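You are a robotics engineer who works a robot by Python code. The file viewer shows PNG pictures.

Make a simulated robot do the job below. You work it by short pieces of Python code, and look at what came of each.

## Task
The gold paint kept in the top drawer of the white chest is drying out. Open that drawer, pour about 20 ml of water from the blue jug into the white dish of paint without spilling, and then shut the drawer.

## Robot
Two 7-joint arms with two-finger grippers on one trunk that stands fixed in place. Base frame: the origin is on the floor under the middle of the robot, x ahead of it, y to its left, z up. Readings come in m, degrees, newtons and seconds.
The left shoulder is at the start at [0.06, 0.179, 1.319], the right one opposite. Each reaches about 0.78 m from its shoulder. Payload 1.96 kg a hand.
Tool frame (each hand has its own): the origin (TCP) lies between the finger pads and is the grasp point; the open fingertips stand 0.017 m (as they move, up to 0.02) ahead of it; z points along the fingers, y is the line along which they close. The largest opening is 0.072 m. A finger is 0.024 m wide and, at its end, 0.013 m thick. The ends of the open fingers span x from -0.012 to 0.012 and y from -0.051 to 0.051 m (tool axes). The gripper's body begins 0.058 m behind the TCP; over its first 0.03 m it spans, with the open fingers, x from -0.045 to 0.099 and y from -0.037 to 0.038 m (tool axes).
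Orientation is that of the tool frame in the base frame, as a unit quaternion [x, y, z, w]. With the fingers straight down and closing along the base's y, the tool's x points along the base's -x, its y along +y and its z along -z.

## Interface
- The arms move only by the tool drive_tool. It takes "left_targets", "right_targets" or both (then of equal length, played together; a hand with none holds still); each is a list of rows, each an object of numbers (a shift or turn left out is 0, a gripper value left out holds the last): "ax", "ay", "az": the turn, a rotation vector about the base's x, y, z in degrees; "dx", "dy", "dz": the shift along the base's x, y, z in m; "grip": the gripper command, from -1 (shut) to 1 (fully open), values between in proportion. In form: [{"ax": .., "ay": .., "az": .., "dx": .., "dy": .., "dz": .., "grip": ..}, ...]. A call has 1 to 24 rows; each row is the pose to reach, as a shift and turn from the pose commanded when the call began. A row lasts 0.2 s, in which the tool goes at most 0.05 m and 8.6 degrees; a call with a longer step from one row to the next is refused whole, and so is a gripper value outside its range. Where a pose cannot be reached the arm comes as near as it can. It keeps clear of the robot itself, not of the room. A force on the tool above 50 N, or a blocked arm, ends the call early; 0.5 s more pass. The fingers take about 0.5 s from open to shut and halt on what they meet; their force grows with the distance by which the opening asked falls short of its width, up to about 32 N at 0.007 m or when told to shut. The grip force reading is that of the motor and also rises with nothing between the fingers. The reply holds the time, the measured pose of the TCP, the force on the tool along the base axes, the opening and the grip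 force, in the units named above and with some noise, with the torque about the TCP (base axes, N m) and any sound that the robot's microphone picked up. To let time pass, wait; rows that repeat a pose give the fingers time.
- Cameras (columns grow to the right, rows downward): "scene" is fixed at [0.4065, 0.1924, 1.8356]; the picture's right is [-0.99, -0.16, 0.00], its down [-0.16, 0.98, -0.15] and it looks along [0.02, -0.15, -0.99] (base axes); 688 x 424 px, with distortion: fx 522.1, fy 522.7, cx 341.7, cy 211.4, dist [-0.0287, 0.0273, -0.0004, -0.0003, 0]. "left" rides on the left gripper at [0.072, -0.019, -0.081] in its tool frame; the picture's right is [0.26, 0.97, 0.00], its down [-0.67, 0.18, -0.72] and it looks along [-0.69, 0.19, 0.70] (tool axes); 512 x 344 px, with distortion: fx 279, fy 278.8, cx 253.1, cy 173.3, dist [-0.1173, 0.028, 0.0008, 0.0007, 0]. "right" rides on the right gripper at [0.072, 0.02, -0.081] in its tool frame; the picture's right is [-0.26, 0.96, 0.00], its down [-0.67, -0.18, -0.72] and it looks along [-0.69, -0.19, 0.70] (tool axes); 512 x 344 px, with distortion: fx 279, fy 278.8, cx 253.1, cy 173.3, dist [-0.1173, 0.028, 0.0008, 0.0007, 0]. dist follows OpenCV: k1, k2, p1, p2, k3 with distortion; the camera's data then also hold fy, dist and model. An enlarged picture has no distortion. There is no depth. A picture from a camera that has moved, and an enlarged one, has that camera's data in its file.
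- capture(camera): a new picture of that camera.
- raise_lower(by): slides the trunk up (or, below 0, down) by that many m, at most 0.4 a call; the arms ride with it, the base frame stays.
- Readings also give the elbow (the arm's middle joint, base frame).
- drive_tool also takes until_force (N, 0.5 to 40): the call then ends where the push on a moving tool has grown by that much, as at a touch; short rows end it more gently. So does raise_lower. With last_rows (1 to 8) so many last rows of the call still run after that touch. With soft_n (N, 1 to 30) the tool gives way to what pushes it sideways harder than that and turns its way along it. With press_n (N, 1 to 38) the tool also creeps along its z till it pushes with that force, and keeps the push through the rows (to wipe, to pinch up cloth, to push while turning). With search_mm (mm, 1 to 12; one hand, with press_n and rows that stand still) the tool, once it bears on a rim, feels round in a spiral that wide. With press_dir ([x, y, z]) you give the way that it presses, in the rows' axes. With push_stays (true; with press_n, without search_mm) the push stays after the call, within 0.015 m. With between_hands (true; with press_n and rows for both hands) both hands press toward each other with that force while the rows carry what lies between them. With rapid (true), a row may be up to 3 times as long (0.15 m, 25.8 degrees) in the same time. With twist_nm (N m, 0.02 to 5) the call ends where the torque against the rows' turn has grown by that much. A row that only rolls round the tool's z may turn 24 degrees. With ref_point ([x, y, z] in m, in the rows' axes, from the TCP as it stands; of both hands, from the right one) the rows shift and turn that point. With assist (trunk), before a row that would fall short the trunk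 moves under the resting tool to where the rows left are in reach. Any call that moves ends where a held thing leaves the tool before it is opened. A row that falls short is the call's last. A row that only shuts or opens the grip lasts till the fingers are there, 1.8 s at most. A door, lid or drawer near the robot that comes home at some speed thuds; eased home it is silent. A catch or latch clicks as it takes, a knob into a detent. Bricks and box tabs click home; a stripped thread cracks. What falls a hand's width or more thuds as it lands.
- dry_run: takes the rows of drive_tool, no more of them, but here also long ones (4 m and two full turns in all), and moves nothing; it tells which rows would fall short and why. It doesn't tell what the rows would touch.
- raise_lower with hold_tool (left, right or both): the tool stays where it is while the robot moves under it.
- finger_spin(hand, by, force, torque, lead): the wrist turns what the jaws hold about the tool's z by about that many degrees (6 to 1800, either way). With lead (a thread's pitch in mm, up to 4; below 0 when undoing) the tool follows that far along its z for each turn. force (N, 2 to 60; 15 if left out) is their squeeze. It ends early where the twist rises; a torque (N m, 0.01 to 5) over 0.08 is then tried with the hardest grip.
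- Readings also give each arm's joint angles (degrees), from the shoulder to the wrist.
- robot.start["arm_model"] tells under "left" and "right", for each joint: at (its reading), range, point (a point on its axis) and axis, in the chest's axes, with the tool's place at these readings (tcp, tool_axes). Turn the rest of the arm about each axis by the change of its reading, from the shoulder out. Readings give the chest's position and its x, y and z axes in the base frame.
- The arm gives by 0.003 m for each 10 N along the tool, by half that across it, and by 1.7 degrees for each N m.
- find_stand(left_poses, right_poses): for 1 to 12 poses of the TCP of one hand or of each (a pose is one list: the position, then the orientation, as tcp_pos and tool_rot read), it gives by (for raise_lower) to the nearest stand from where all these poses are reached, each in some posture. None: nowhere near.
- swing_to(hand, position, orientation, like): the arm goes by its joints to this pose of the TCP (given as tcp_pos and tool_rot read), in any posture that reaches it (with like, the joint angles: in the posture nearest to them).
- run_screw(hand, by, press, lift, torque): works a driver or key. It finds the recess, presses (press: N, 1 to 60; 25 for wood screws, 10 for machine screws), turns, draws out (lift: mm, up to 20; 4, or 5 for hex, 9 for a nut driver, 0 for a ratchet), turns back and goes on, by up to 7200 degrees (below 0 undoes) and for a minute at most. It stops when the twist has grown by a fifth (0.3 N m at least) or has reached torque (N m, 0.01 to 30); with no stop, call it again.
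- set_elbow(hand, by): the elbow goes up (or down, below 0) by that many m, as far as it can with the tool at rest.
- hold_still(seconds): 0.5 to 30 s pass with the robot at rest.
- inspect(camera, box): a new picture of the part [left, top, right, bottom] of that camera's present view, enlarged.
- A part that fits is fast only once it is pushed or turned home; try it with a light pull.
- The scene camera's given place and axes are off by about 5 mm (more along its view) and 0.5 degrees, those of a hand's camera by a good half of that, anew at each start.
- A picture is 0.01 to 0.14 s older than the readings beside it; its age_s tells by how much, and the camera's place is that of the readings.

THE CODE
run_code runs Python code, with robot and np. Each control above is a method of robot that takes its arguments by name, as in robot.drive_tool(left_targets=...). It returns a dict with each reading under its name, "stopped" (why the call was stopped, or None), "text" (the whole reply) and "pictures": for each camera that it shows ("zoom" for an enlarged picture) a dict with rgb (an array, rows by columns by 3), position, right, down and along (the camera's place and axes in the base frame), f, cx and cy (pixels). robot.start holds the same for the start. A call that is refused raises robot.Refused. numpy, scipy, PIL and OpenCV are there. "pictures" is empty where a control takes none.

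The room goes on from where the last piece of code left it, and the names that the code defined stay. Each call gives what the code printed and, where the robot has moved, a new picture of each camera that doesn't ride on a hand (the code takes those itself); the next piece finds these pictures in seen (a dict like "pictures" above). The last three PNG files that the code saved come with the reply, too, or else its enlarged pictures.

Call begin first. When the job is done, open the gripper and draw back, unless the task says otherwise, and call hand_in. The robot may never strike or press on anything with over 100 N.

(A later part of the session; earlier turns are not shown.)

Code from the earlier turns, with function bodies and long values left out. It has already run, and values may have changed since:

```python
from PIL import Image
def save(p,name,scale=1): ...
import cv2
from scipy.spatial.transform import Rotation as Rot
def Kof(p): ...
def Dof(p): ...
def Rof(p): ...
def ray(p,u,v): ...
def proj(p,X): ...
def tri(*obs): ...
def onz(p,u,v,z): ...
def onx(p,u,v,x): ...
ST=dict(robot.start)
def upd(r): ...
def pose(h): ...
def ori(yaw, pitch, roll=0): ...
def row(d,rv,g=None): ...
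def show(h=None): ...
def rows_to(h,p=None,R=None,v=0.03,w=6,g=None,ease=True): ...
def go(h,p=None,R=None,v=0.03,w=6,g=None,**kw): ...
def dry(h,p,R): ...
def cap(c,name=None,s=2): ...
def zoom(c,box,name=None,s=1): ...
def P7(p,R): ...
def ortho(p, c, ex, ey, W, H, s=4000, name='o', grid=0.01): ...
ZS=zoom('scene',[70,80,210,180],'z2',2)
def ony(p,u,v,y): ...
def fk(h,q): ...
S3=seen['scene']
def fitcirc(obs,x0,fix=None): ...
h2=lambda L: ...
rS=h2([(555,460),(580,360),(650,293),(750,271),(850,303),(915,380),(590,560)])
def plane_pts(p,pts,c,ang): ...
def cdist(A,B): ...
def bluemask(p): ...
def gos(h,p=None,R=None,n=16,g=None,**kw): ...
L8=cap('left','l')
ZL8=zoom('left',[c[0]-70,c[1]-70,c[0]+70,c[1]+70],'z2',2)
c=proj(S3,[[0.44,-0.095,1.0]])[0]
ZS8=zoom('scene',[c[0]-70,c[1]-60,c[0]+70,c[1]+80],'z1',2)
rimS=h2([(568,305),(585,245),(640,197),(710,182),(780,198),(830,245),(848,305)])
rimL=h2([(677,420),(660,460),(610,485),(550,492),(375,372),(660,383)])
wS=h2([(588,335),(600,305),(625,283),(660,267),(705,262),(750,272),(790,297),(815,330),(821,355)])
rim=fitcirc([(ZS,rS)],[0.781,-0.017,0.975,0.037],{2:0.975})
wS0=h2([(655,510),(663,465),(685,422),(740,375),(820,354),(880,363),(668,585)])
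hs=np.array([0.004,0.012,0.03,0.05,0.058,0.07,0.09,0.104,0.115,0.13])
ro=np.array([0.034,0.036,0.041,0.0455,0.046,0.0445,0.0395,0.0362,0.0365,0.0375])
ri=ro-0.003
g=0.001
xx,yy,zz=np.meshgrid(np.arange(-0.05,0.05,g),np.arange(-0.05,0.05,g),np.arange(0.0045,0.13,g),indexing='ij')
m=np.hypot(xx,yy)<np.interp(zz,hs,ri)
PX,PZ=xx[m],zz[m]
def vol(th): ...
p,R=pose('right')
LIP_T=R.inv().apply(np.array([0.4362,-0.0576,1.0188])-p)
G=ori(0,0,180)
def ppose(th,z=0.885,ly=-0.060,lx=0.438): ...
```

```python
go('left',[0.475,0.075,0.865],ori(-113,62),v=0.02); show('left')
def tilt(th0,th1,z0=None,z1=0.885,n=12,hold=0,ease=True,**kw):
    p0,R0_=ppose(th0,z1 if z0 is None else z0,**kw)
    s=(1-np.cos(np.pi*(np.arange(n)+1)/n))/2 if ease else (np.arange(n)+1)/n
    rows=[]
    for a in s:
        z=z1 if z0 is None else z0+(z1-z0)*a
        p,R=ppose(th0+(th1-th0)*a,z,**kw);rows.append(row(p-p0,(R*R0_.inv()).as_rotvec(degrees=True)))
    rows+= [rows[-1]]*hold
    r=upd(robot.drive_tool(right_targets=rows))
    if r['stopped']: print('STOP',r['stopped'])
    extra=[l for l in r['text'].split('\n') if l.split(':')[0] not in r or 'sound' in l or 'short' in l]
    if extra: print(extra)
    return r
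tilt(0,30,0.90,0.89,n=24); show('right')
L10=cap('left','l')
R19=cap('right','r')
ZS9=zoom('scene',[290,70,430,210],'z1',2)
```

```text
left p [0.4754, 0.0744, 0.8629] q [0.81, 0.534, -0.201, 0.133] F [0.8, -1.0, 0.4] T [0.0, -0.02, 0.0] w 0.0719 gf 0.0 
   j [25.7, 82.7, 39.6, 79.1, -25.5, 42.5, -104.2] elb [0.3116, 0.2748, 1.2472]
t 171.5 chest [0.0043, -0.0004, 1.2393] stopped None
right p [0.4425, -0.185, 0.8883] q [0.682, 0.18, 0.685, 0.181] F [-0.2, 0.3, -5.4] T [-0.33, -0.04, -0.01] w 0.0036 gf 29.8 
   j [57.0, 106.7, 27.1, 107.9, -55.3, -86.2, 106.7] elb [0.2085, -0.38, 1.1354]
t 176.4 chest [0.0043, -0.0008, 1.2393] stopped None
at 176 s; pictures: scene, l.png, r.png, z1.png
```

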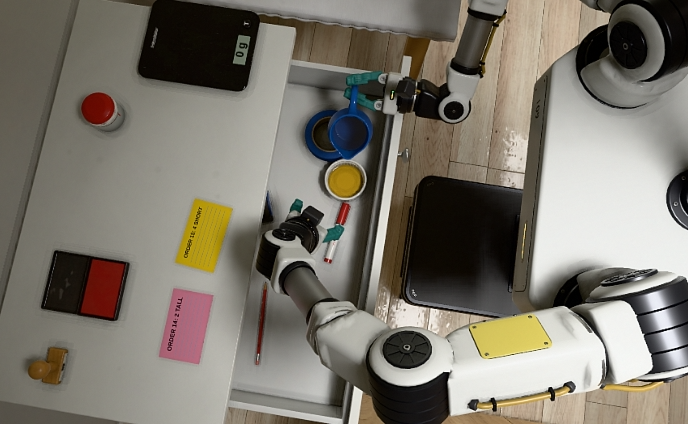

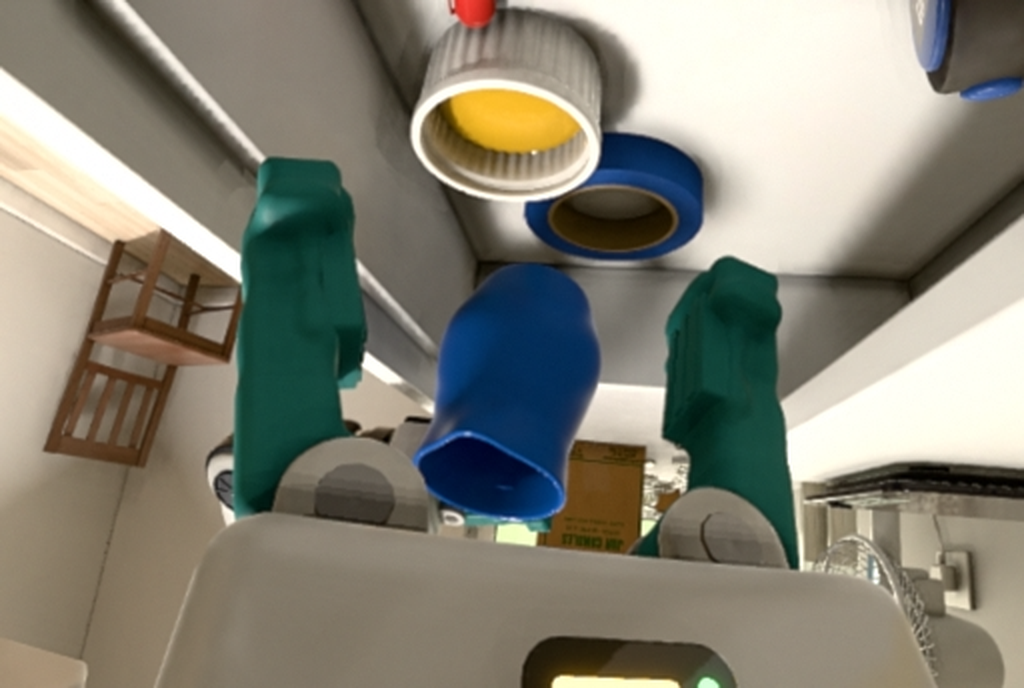

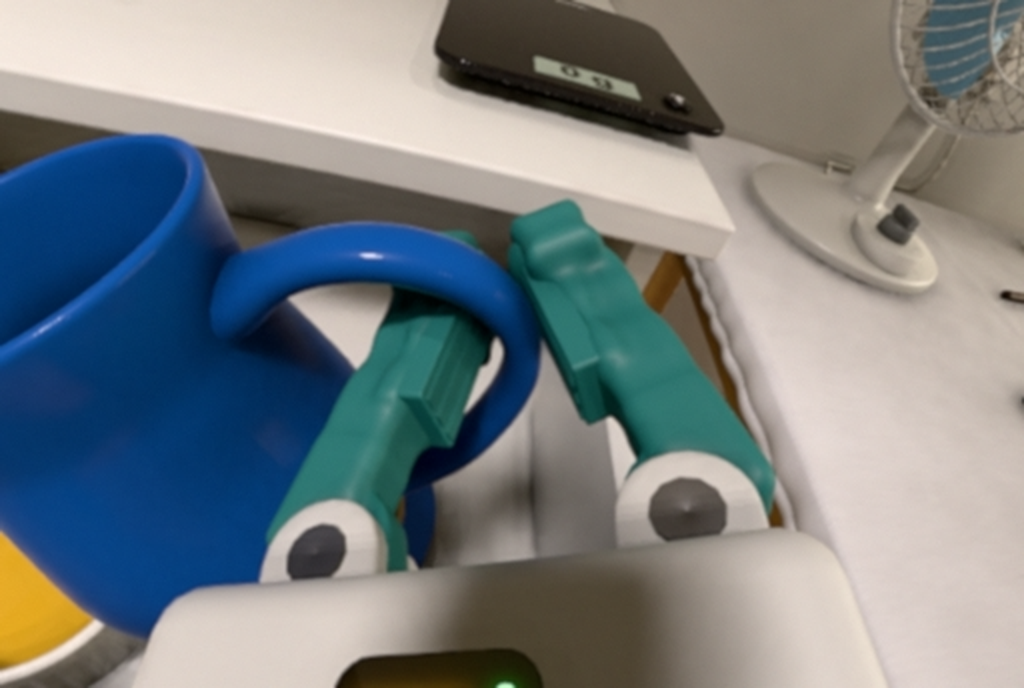

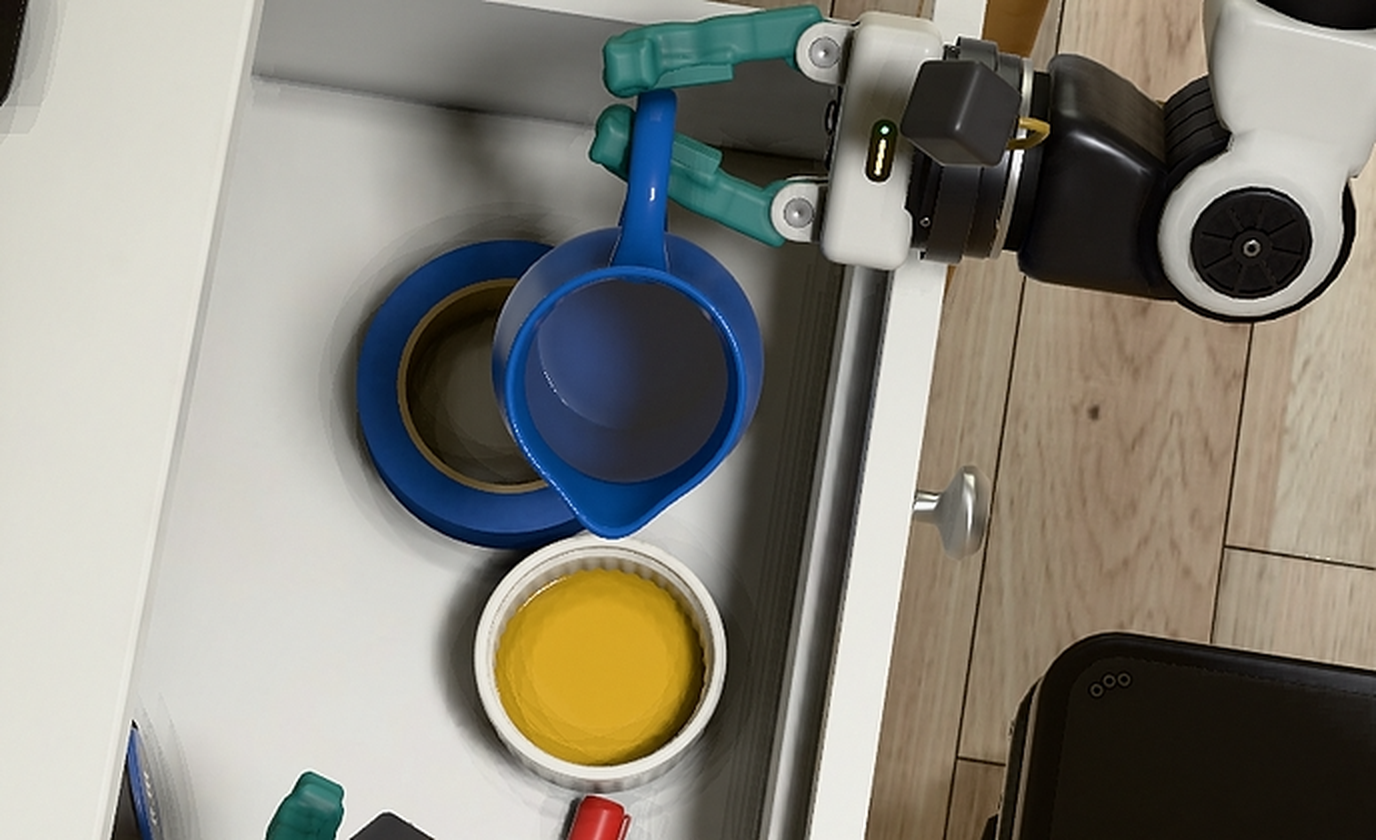

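```python
BOXD=[195,20,315,110];BOXJ=[190,185,310,275]
ZD0=zoom('left',BOXD,'z1',2);ZJ0=zoom('left',BOXJ,'z2',2)
ZS10=zoom('scene',[315,130,385,205],'z3',2)
```

```text
at 176 s; pictures: z1.png, z2.png, z3.png
```

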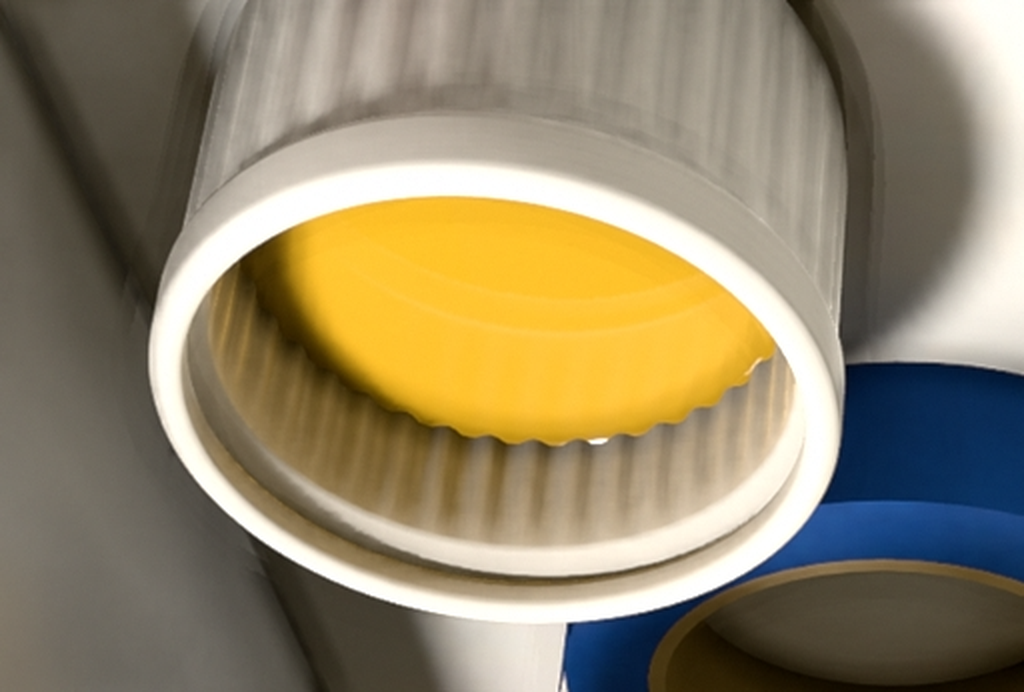

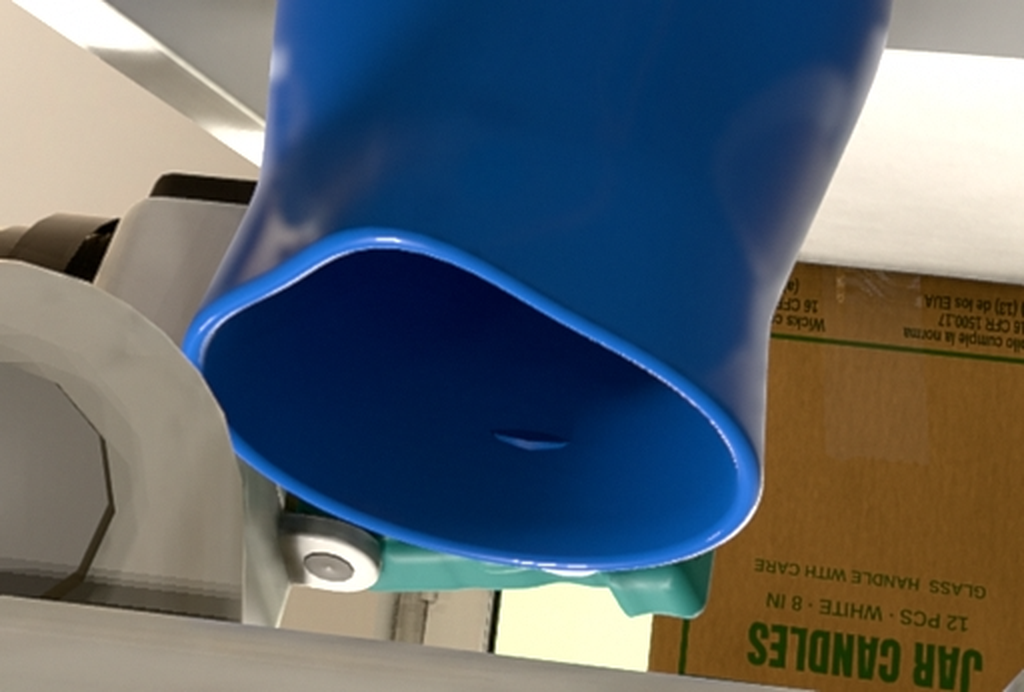

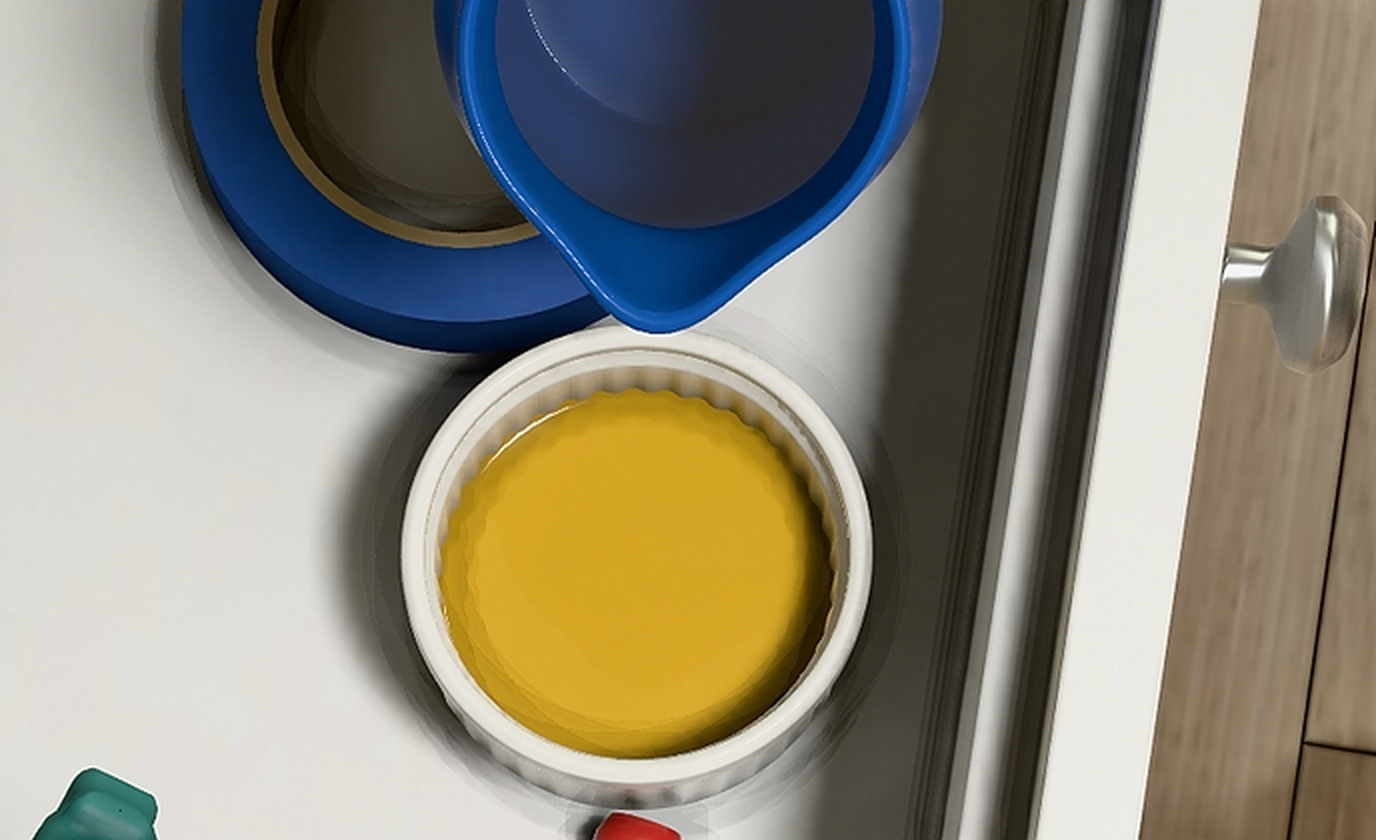

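```python
outL=h2([(148,355),(165,430),(230,515),(330,577),(450,612),(550,623),(680,605),(780,552),(830,485)])
outS=h2([(401,555),(430,445),(520,355),(780,375),(850,455),(873,555)])
inL=h2([(450,196),(350,203),(260,245),(200,305),(560,208),(660,246),(740,305),(795,380)])
inS=h2([(640,759),(540,735),(460,660),(740,735),(820,660)])
print('lip',tri((ZS10,655/2,328/2),(ZJ0,378/2,238/2)))
p,R=pose('right');print('model',p+R.apply(LIP_T))
for z in [0.72,0.724,0.728]:
    print(z,fitcirc([(ZD0,outL)],[0.438,-0.046,z,0.045],{2:z}),fitcirc([(ZS10,outS)],[0.438,-0.046,z,0.045],{2:z}))
def level(p,c=(0.438,-0.0475),rad=0.0388,dbg=False):
    a=np.asarray(p['rgb']).astype(float);sat=(a[...,0]-a[...,2])/(a[...,0]+1);zs=[];pts=[]
    for u in range(240,340,2):
        s=cv2.GaussianBlur(sat[:,u-1:u+2].mean(1)[:,None],(1,3),0)[:,0]
        top=np.median(s[125:150]);v=150
        thr=top-0.22
        while v<330 and s[v]>thr: v+=1
        vv=v-1+(s[v-1]-thr)/(s[v-1]-s[v]+1e-9)
        o,d=ray(p,u,vv);w=o[:2]-c;A=d[:2]@d[:2];B=2*w@d[:2];C=w@w-rad**2
        t=(-B+np.sqrt(max(B*B-4*A*C,0)))/(2*A);zs.append(o[2]+t*d[2]);pts.append(vv)
    return np.median(zs),np.mean(pts),top
print(level(ZD0),level(zoom('left',BOXD)))
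```

```text
lip (array([ 0.4353, -0.0538,  0.8681]), [0.0002, 0.0002])
model [ 0.4401 -0.0587  0.859 ]
0.72 (array([ 0.4334, -0.0593,  0.72  ,  0.0491]), np.float64(0.22)) (array([ 0.436 , -0.0459,  0.72  ,  0.0459]), np.float64(0.15))
0.724 (array([ 0.4349, -0.0541,  0.724 ,  0.048 ]), np.float64(0.21)) (array([ 0.4359, -0.0451,  0.724 ,  0.0458]), np.float64(0.15))
0.728 (array([ 0.4363, -0.0489,  0.728 ,  0.0469]), np.float64(0.21)) (array([ 0.4358, -0.0442,  0.728 ,  0.0456]), np.float64(0.15))
(np.float64(0.7011324878638685), np.float64(218.65379838635144), np.float64(0.7787249795751634)) (np.float64(0.7011400105393557), np.float64(218.67622616372466), np.float64(0.7732217626633986))
at 176 s; pictures: 193_zoom.png
```

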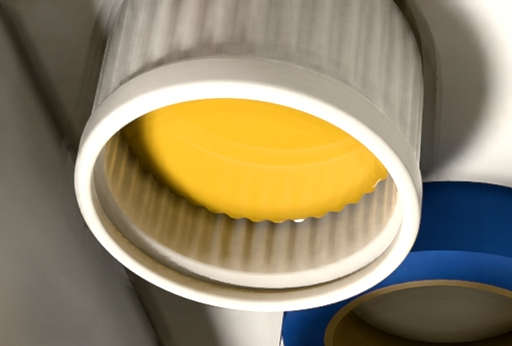

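```python
DC=np.array([0.437,-0.0435]);AREA=np.pi*0.0387**2
Z0=level(ZD0,DC,0.0387)[0];print(Z0)
def gauge(name=None):
    p=zoom('left',BOXD,name,2);z,v,top=level(p,DC,0.0387);return round((z-Z0)*AREA*1e6,1),round(v,1),round(top,2)
TH=30
tilt(TH,39,0.89,0.885,n=16,hold=4);TH=39; show('right')
print(gauge())
Lx=cap('left','l'); ZSx=zoom('scene',[315,110,385,205],'z3',2)
```

```text
0.704336705057441
right p [0.4407, -0.1803, 0.8836] q [0.665, 0.236, 0.668, 0.236] F [-0.7, -0.1, -5.4] T [-0.28, 0.01, 0.0] w 0.0028 gf 28.9 
   j [54.5, 107.0, 26.7, 107.0, -53.8, -87.8, 98.1] elb [0.2175, -0.3724, 1.1318]
t 180.7 chest [0.0044, -0.0008, 1.2393] stopped None
(np.float64(0.3), np.float64(218.6), np.float64(0.78))
at 181 s; pictures: scene, l.png, z3.png
```

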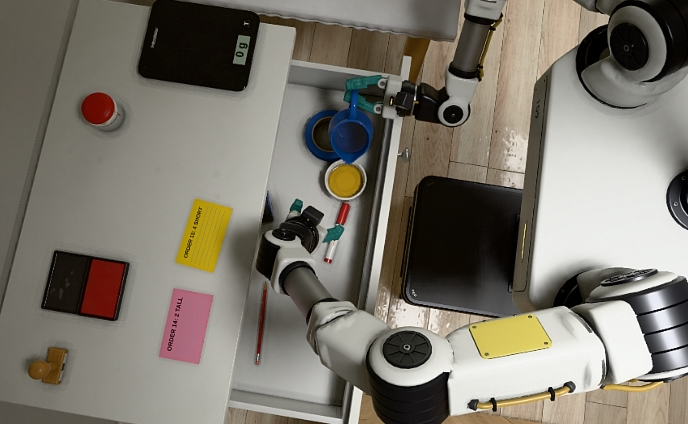

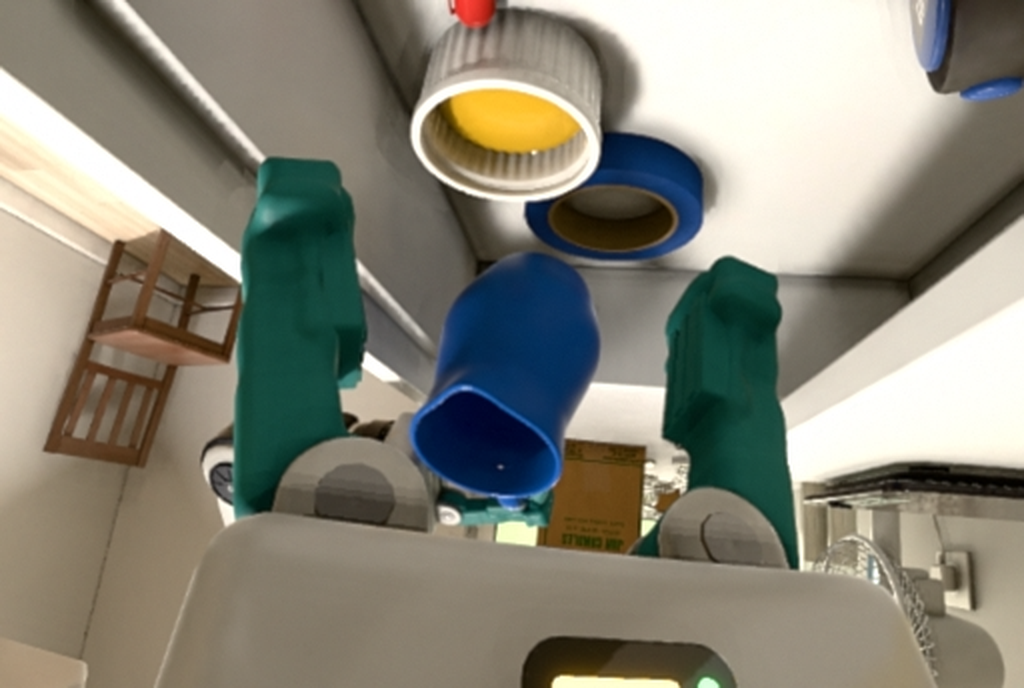

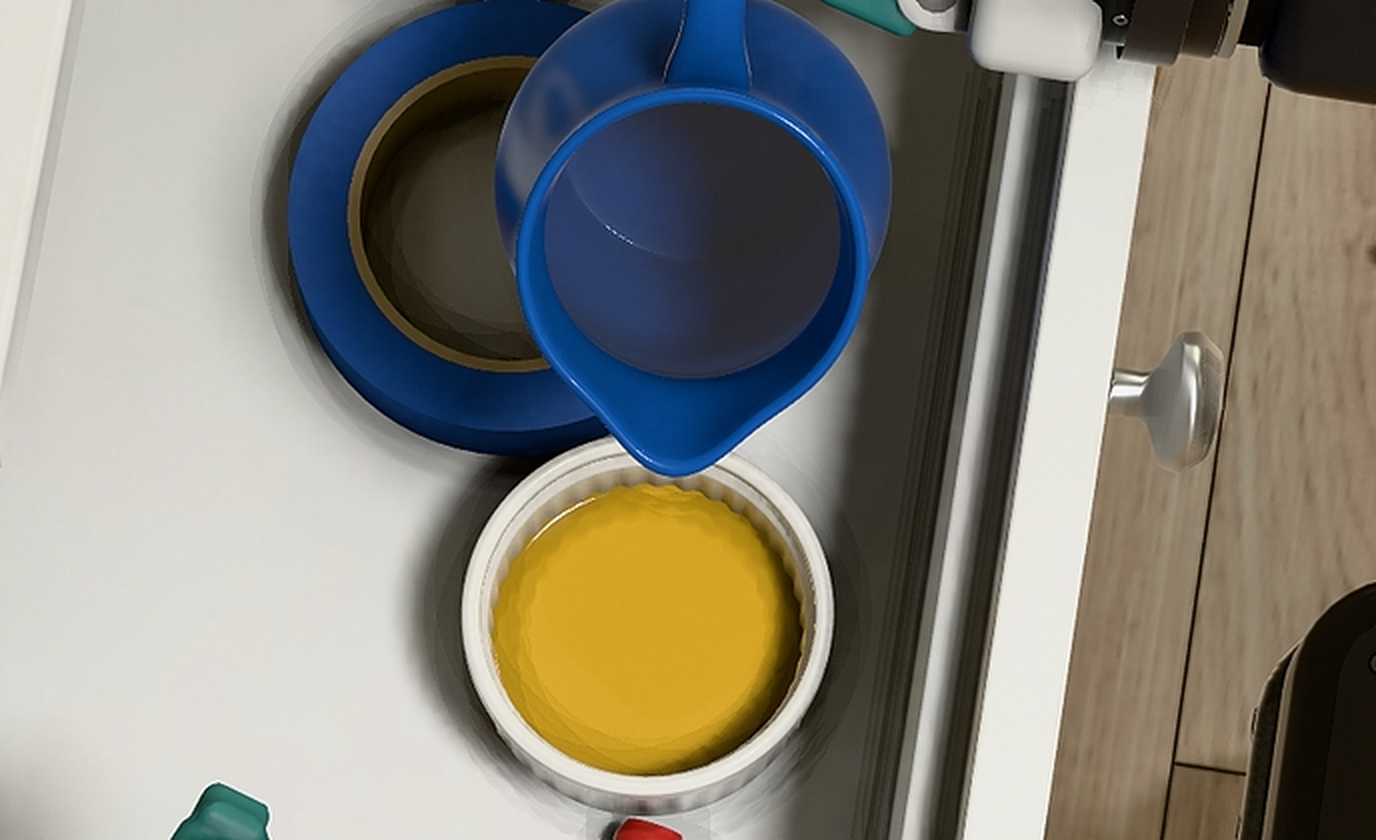

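```python
lip=tri((ZSx,672/2,470/2),(Lx,467/2,389/2));back=tri((ZSx,697/2,94/2),(Lx,508/2,492/2));print(lip,back)
d=back[0]-lip[0];print('tilt',np.degrees(np.arctan2(d[2],np.hypot(d[0],d[1]))),np.linalg.norm(d))
for t in [41,43,45]:
    tilt(TH,t,n=4,hold=6);TH=t
    g_=gauge();print(TH,g_,ST['right_width'],ST['right_finger_force'],ST['right_torque'])
    if g_[0]>1.5: break
Lx=cap('left','l'); ZSx=zoom('scene',[315,110,385,205],'z3',2)
```

```text
(array([ 0.4334, -0.0517,  0.8493]), [0.0011, 0.0011]) (array([ 0.4418, -0.1247,  0.887 ]), [0.003, 0.003])
tilt 27.1602239833558 0.08258843744738122
41 (np.float64(0.4), np.float64(218.6), np.float64(0.78)) 0.0028 29.0 [-0.28, -0.02, -0.02]
43 (np.float64(0.1), np.float64(218.7), np.float64(0.79)) 0.0028 28.6 [-0.24, -0.03, 0.01]
45 (np.float64(-0.1), np.float64(218.6), np.float64(0.79)) 0.0028 28.7 [-0.22, 0.0, 0.0]
at 187 s; pictures: scene, l.png, z3.png
```

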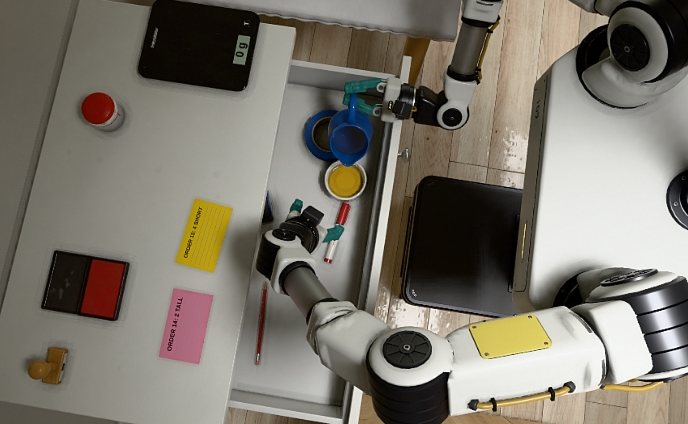

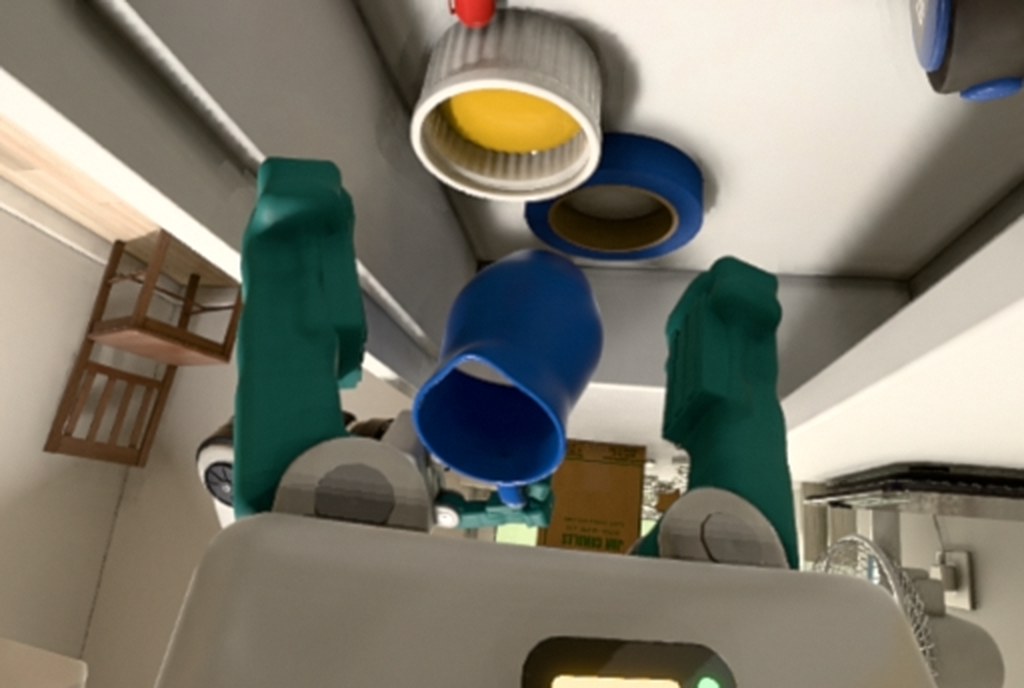

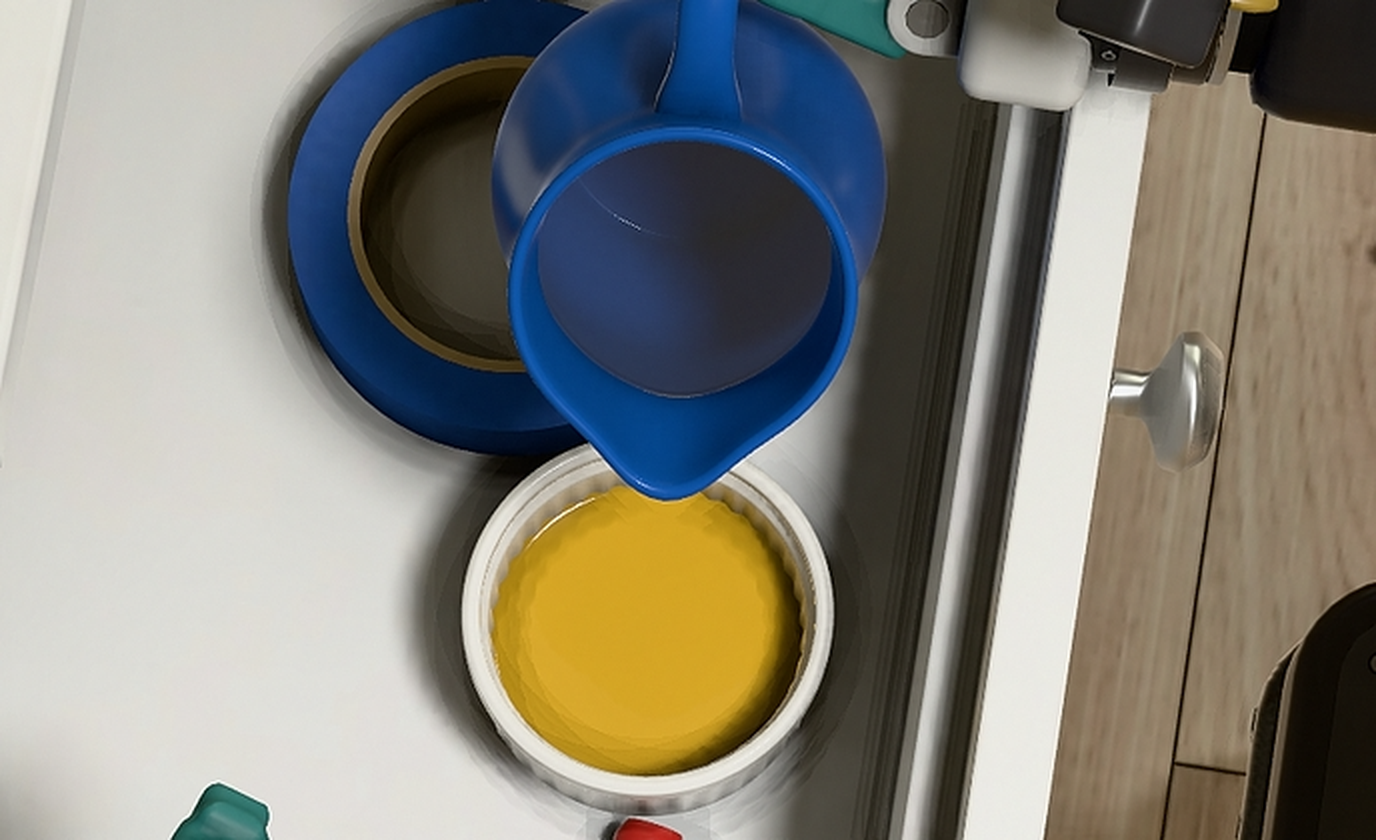

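```python
print(tri((ZSx,667/2,494/2),(Lx,468/2,353/2)))
r=upd(robot.drive_tool(right_targets=[dict(dx=0.002*a,dy=-0.003*a) for a in [0.15,0.4,0.7,0.9,1,1]]))
BOXJ=[190,150,310,250]
for t in [46,47,48,49,50]:
    tilt(TH,t,n=3,hold=6);TH=t
    g_=gauge();print(TH,g_,ST['right_width'],ST['right_finger_force'],ST['right_torque'],ST['right_tcp_pos'])
    if g_[0]>1.5: break
ZJ=zoom('left',BOXJ,'z2',2);ZSx=zoom('scene',[315,110,385,205],'z3',2)
```

```text
(array([ 0.4331, -0.0496,  0.8338]), [0.0001, 0.0001])
46 (np.float64(-0.0), np.float64(218.6), np.float64(0.79)) 0.0028 29.2 [-0.25, -0.01, -0.04] [0.4439, -0.1762, 0.8829]
47 (np.float64(-0.0), np.float64(218.6), np.float64(0.79)) 0.0028 29.3 [-0.24, 0.02, -0.03] [0.4432, -0.1743, 0.8833]
48 (np.float64(0.6), np.float64(218.7), np.float64(0.78)) 0.0028 29.0 [-0.23, 0.0, -0.02] [0.4436, -0.1739, 0.884]
49 (np.float64(0.1), np.float64(218.6), np.float64(0.79)) 0.0028 29.3 [-0.21, 0.0, -0.03] [0.4432, -0.1718, 0.8834]
50 (np.float64(0.2), np.float64(218.7), np.float64(0.78)) 0.0028 28.7 [-0.21, 0.0, 0.0] [0.4447, -0.1706, 0.8841]
at 198 s; pictures: scene, z2.png, z3.png
```

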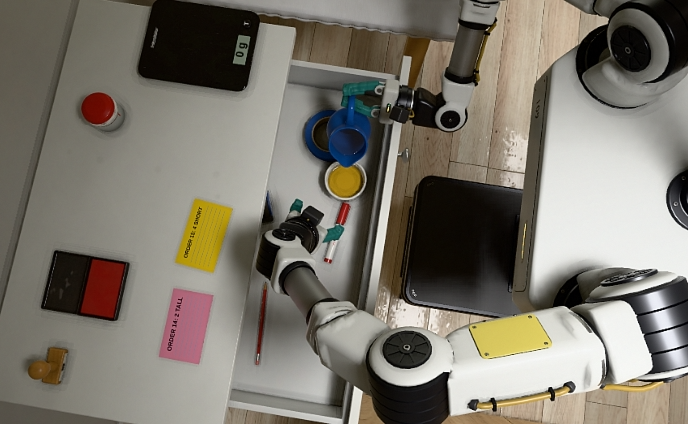

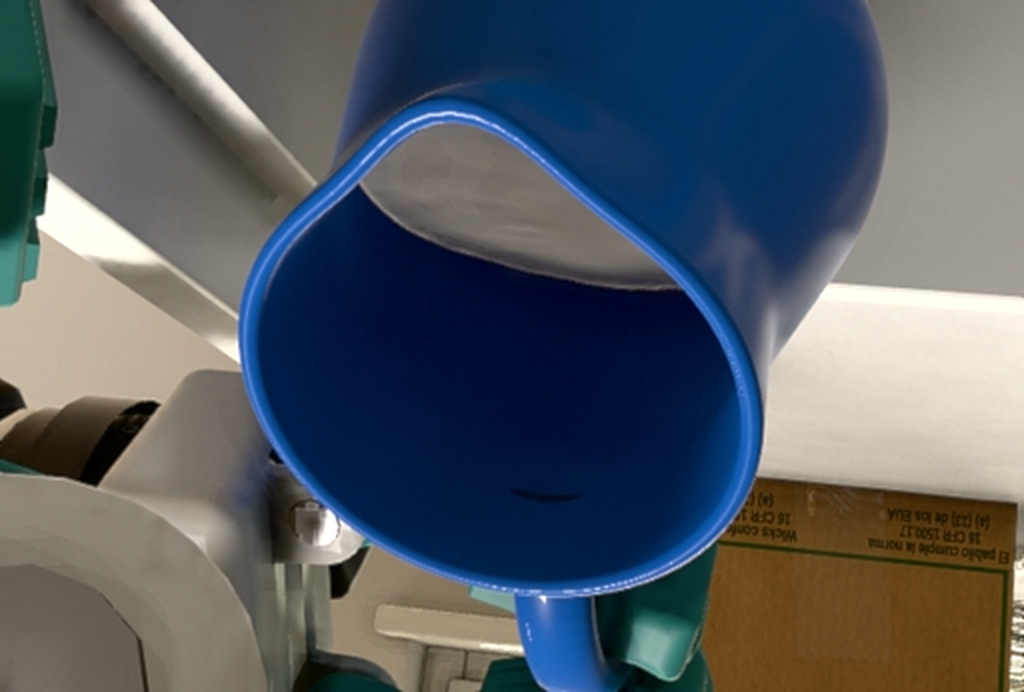

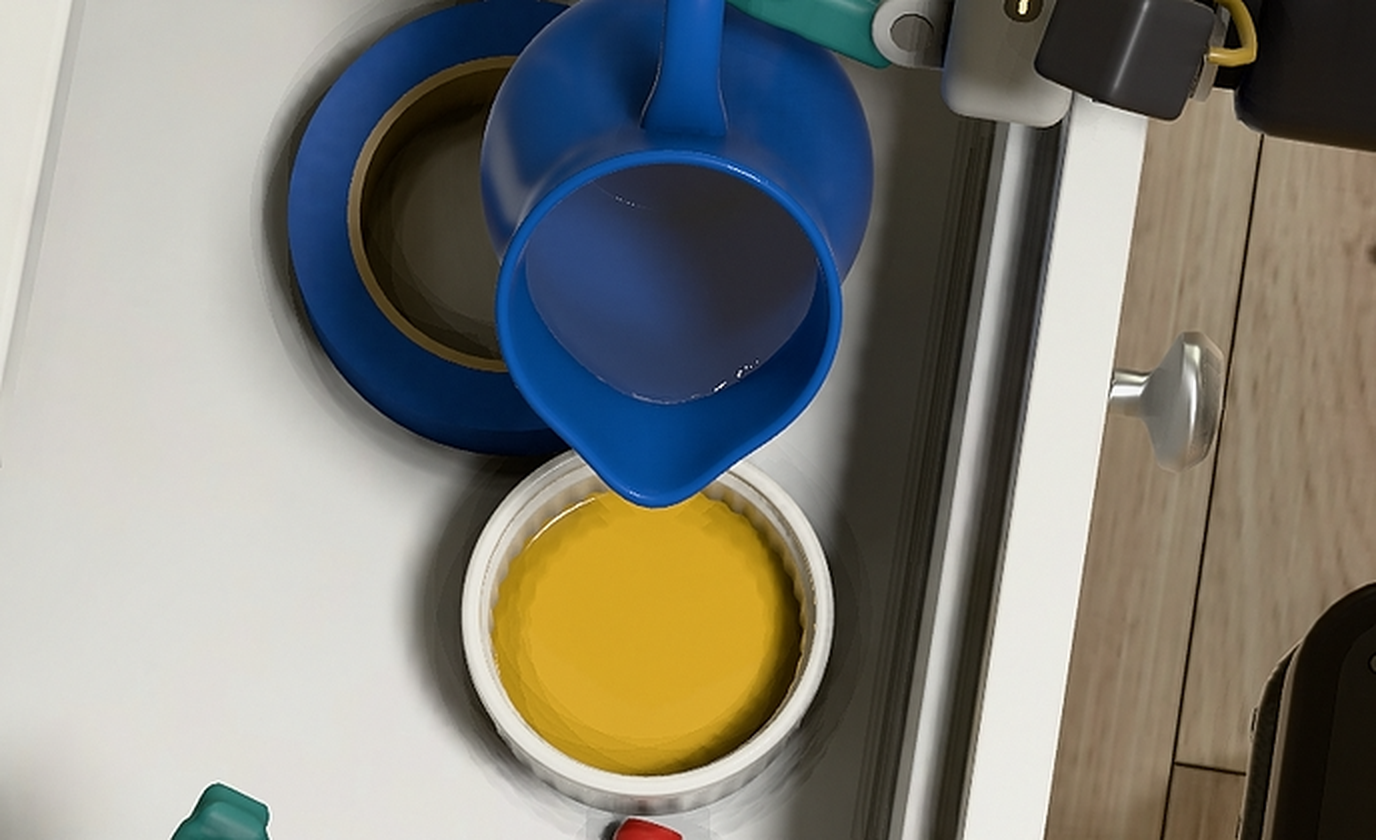

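```python
lip=tri((ZSx,657/2,502/2),(ZJ,448/2,110/2));back=tri((ZSx,672/2,156/2),(ZJ,560/2,588/2));print(lip,back)
d=back[0]-lip[0];print('tilt',np.degrees(np.arctan2(d[2],np.hypot(d[0],d[1]))),np.linalg.norm(d))
ims=[]
for t in [51,52,53,54]:
    tilt(TH,t,n=3,hold=6);TH=t
    g_=gauge();print(TH,g_,ST['right_width'],ST['right_finger_force'],ST['right_torque'],ST['right_tcp_pos'])
    ims.append(zoom('scene',[330,130,370,180])['rgb'])
    if g_[0]>1.2: break
Image.fromarray(np.hstack([i[:,170:520] for i in ims]).astype(np.uint8)).save('m.png')
ZJ=zoom('left',[170,20,330,250],'z2',2);ZSx=zoom('scene',[315,110,385,205],'z3',2)
```

```text
(array([ 0.4363, -0.0503,  0.8233]), [0.0012, 0.0012]) (array([ 0.4454, -0.1137,  0.8766]), [0.0031, 0.0031])
tilt 39.766065138514875 0.08332622636361256
51 (np.float64(0.0), np.float64(218.6), np.float64(0.8)) 0.0028 28.7 [-0.22, -0.02, 0.01] [0.4432, -0.1704, 0.8834]
52 (np.float64(0.1), np.float64(218.7), np.float64(0.8)) 0.0028 29.2 [-0.21, -0.01, 0.01] [0.4442, -0.1684, 0.8835]
53 (np.float64(0.1), np.float64(218.7), np.float64(0.81)) 0.0028 29.2 [-0.19, 0.01, 0.02] [0.4438, -0.1672, 0.8841]
54 (np.float64(0.2), np.float64(218.9), np.float64(0.78)) 0.0028 28.8 [-0.18, -0.01, -0.01] [0.4433, -0.1669, 0.8844]
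at 206 s; pictures: scene, m.png, z2.png, z3.png
```

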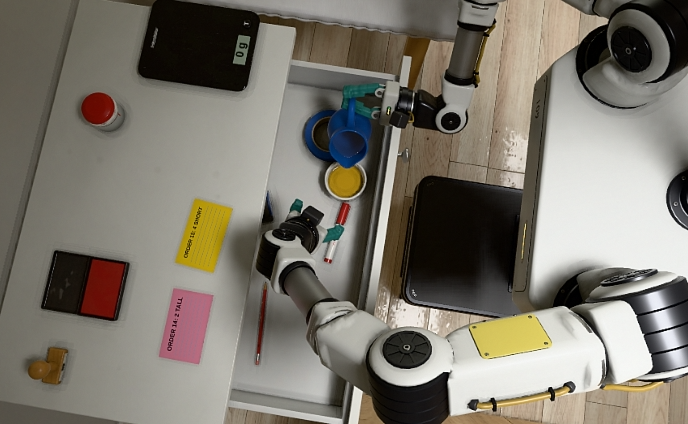

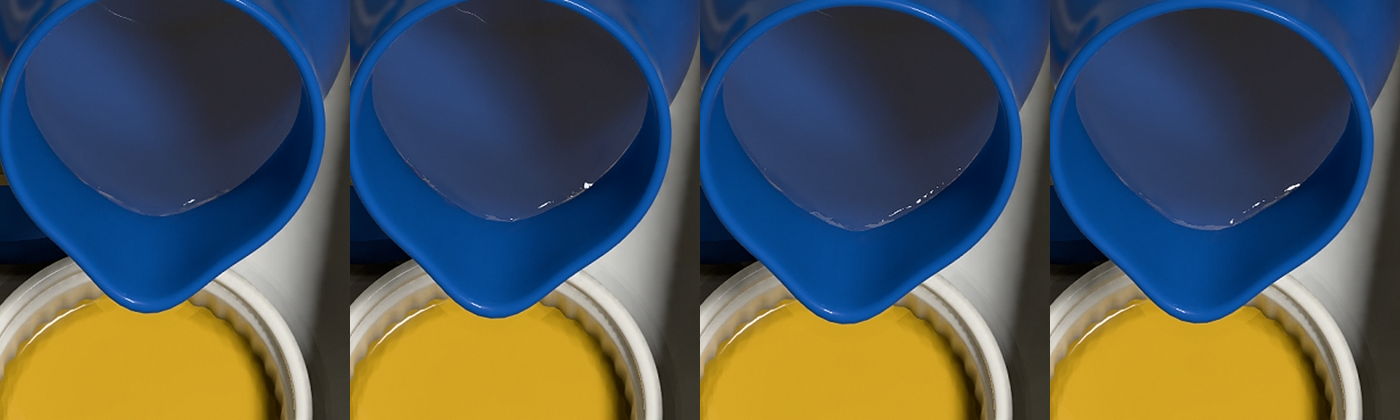

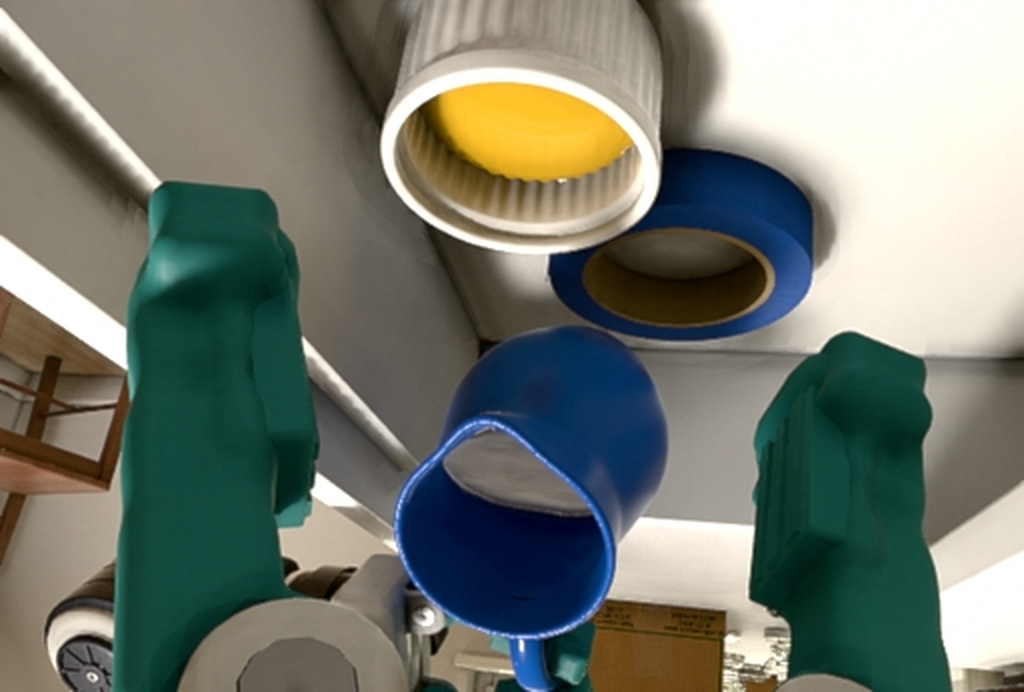

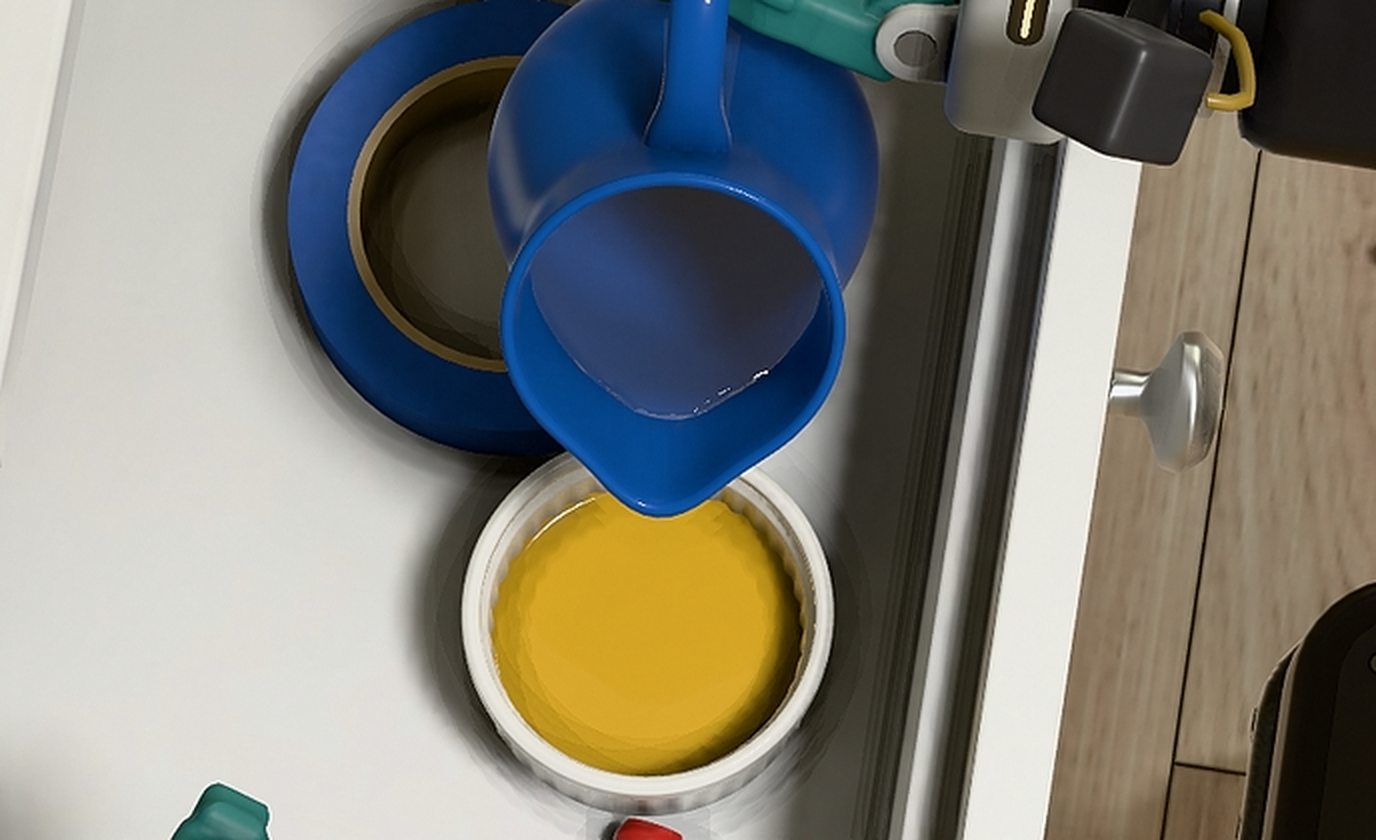

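```python
r=upd(robot.drive_tool(right_targets=[dict(dy=-0.004*a) for a in [0.1,0.3,0.5,0.7,0.9,1,1]]))
def creep(ts,stop=1.5,hold=5,n=3,back=3):
    global TH
    ims=[];ims2=[]
    for t in ts:
        tilt(TH,t,n=n,hold=hold);TH=t
        g_=gauge();q=pose('right')[1];ang=(q*G.inv()).as_rotvec(degrees=True)[0]
        print(ST['time'],TH,round(ang,2),[float(x) for x in g_],ST['right_tcp_pos'],ST['right_mean force'])
        ims.append(zoom('scene',[330,135,370,190])['rgb']);ims2.append(zoom('left',[200,30,300,200])['rgb'])
        if g_[0]>stop:
            tilt(TH,TH-back,n=3,hold=6);TH-=back;print('back',gauge());break
    Image.fromarray(np.hstack([i[:,200:490] for i in ims[-5:]]).astype(np.uint8)).save('m.png')
    Image.fromarray(np.hstack([i[:,150:360] for i in ims2[-5:]]).astype(np.uint8)).resize((420*len(ims2[-5:]),692)).save('m2.png')
creep([55,56,57])
```

```text
208.9 55 -54.8 [0.1, 218.8, 0.79] [0.4437, -0.1693, 0.8842] [-0.16, 0.0, -5.11]
210.6 56 -55.92 [0.2, 218.8, 0.79] [0.4433, -0.1675, 0.8839] [0.27, -0.02, -5.5]
212.3 57 -56.72 [0.0, 218.6, 0.8] [0.4449, -0.1649, 0.8845] [-0.11, 0.04, -5.34]
at 212 s; pictures: scene, m.png, m2.png
```

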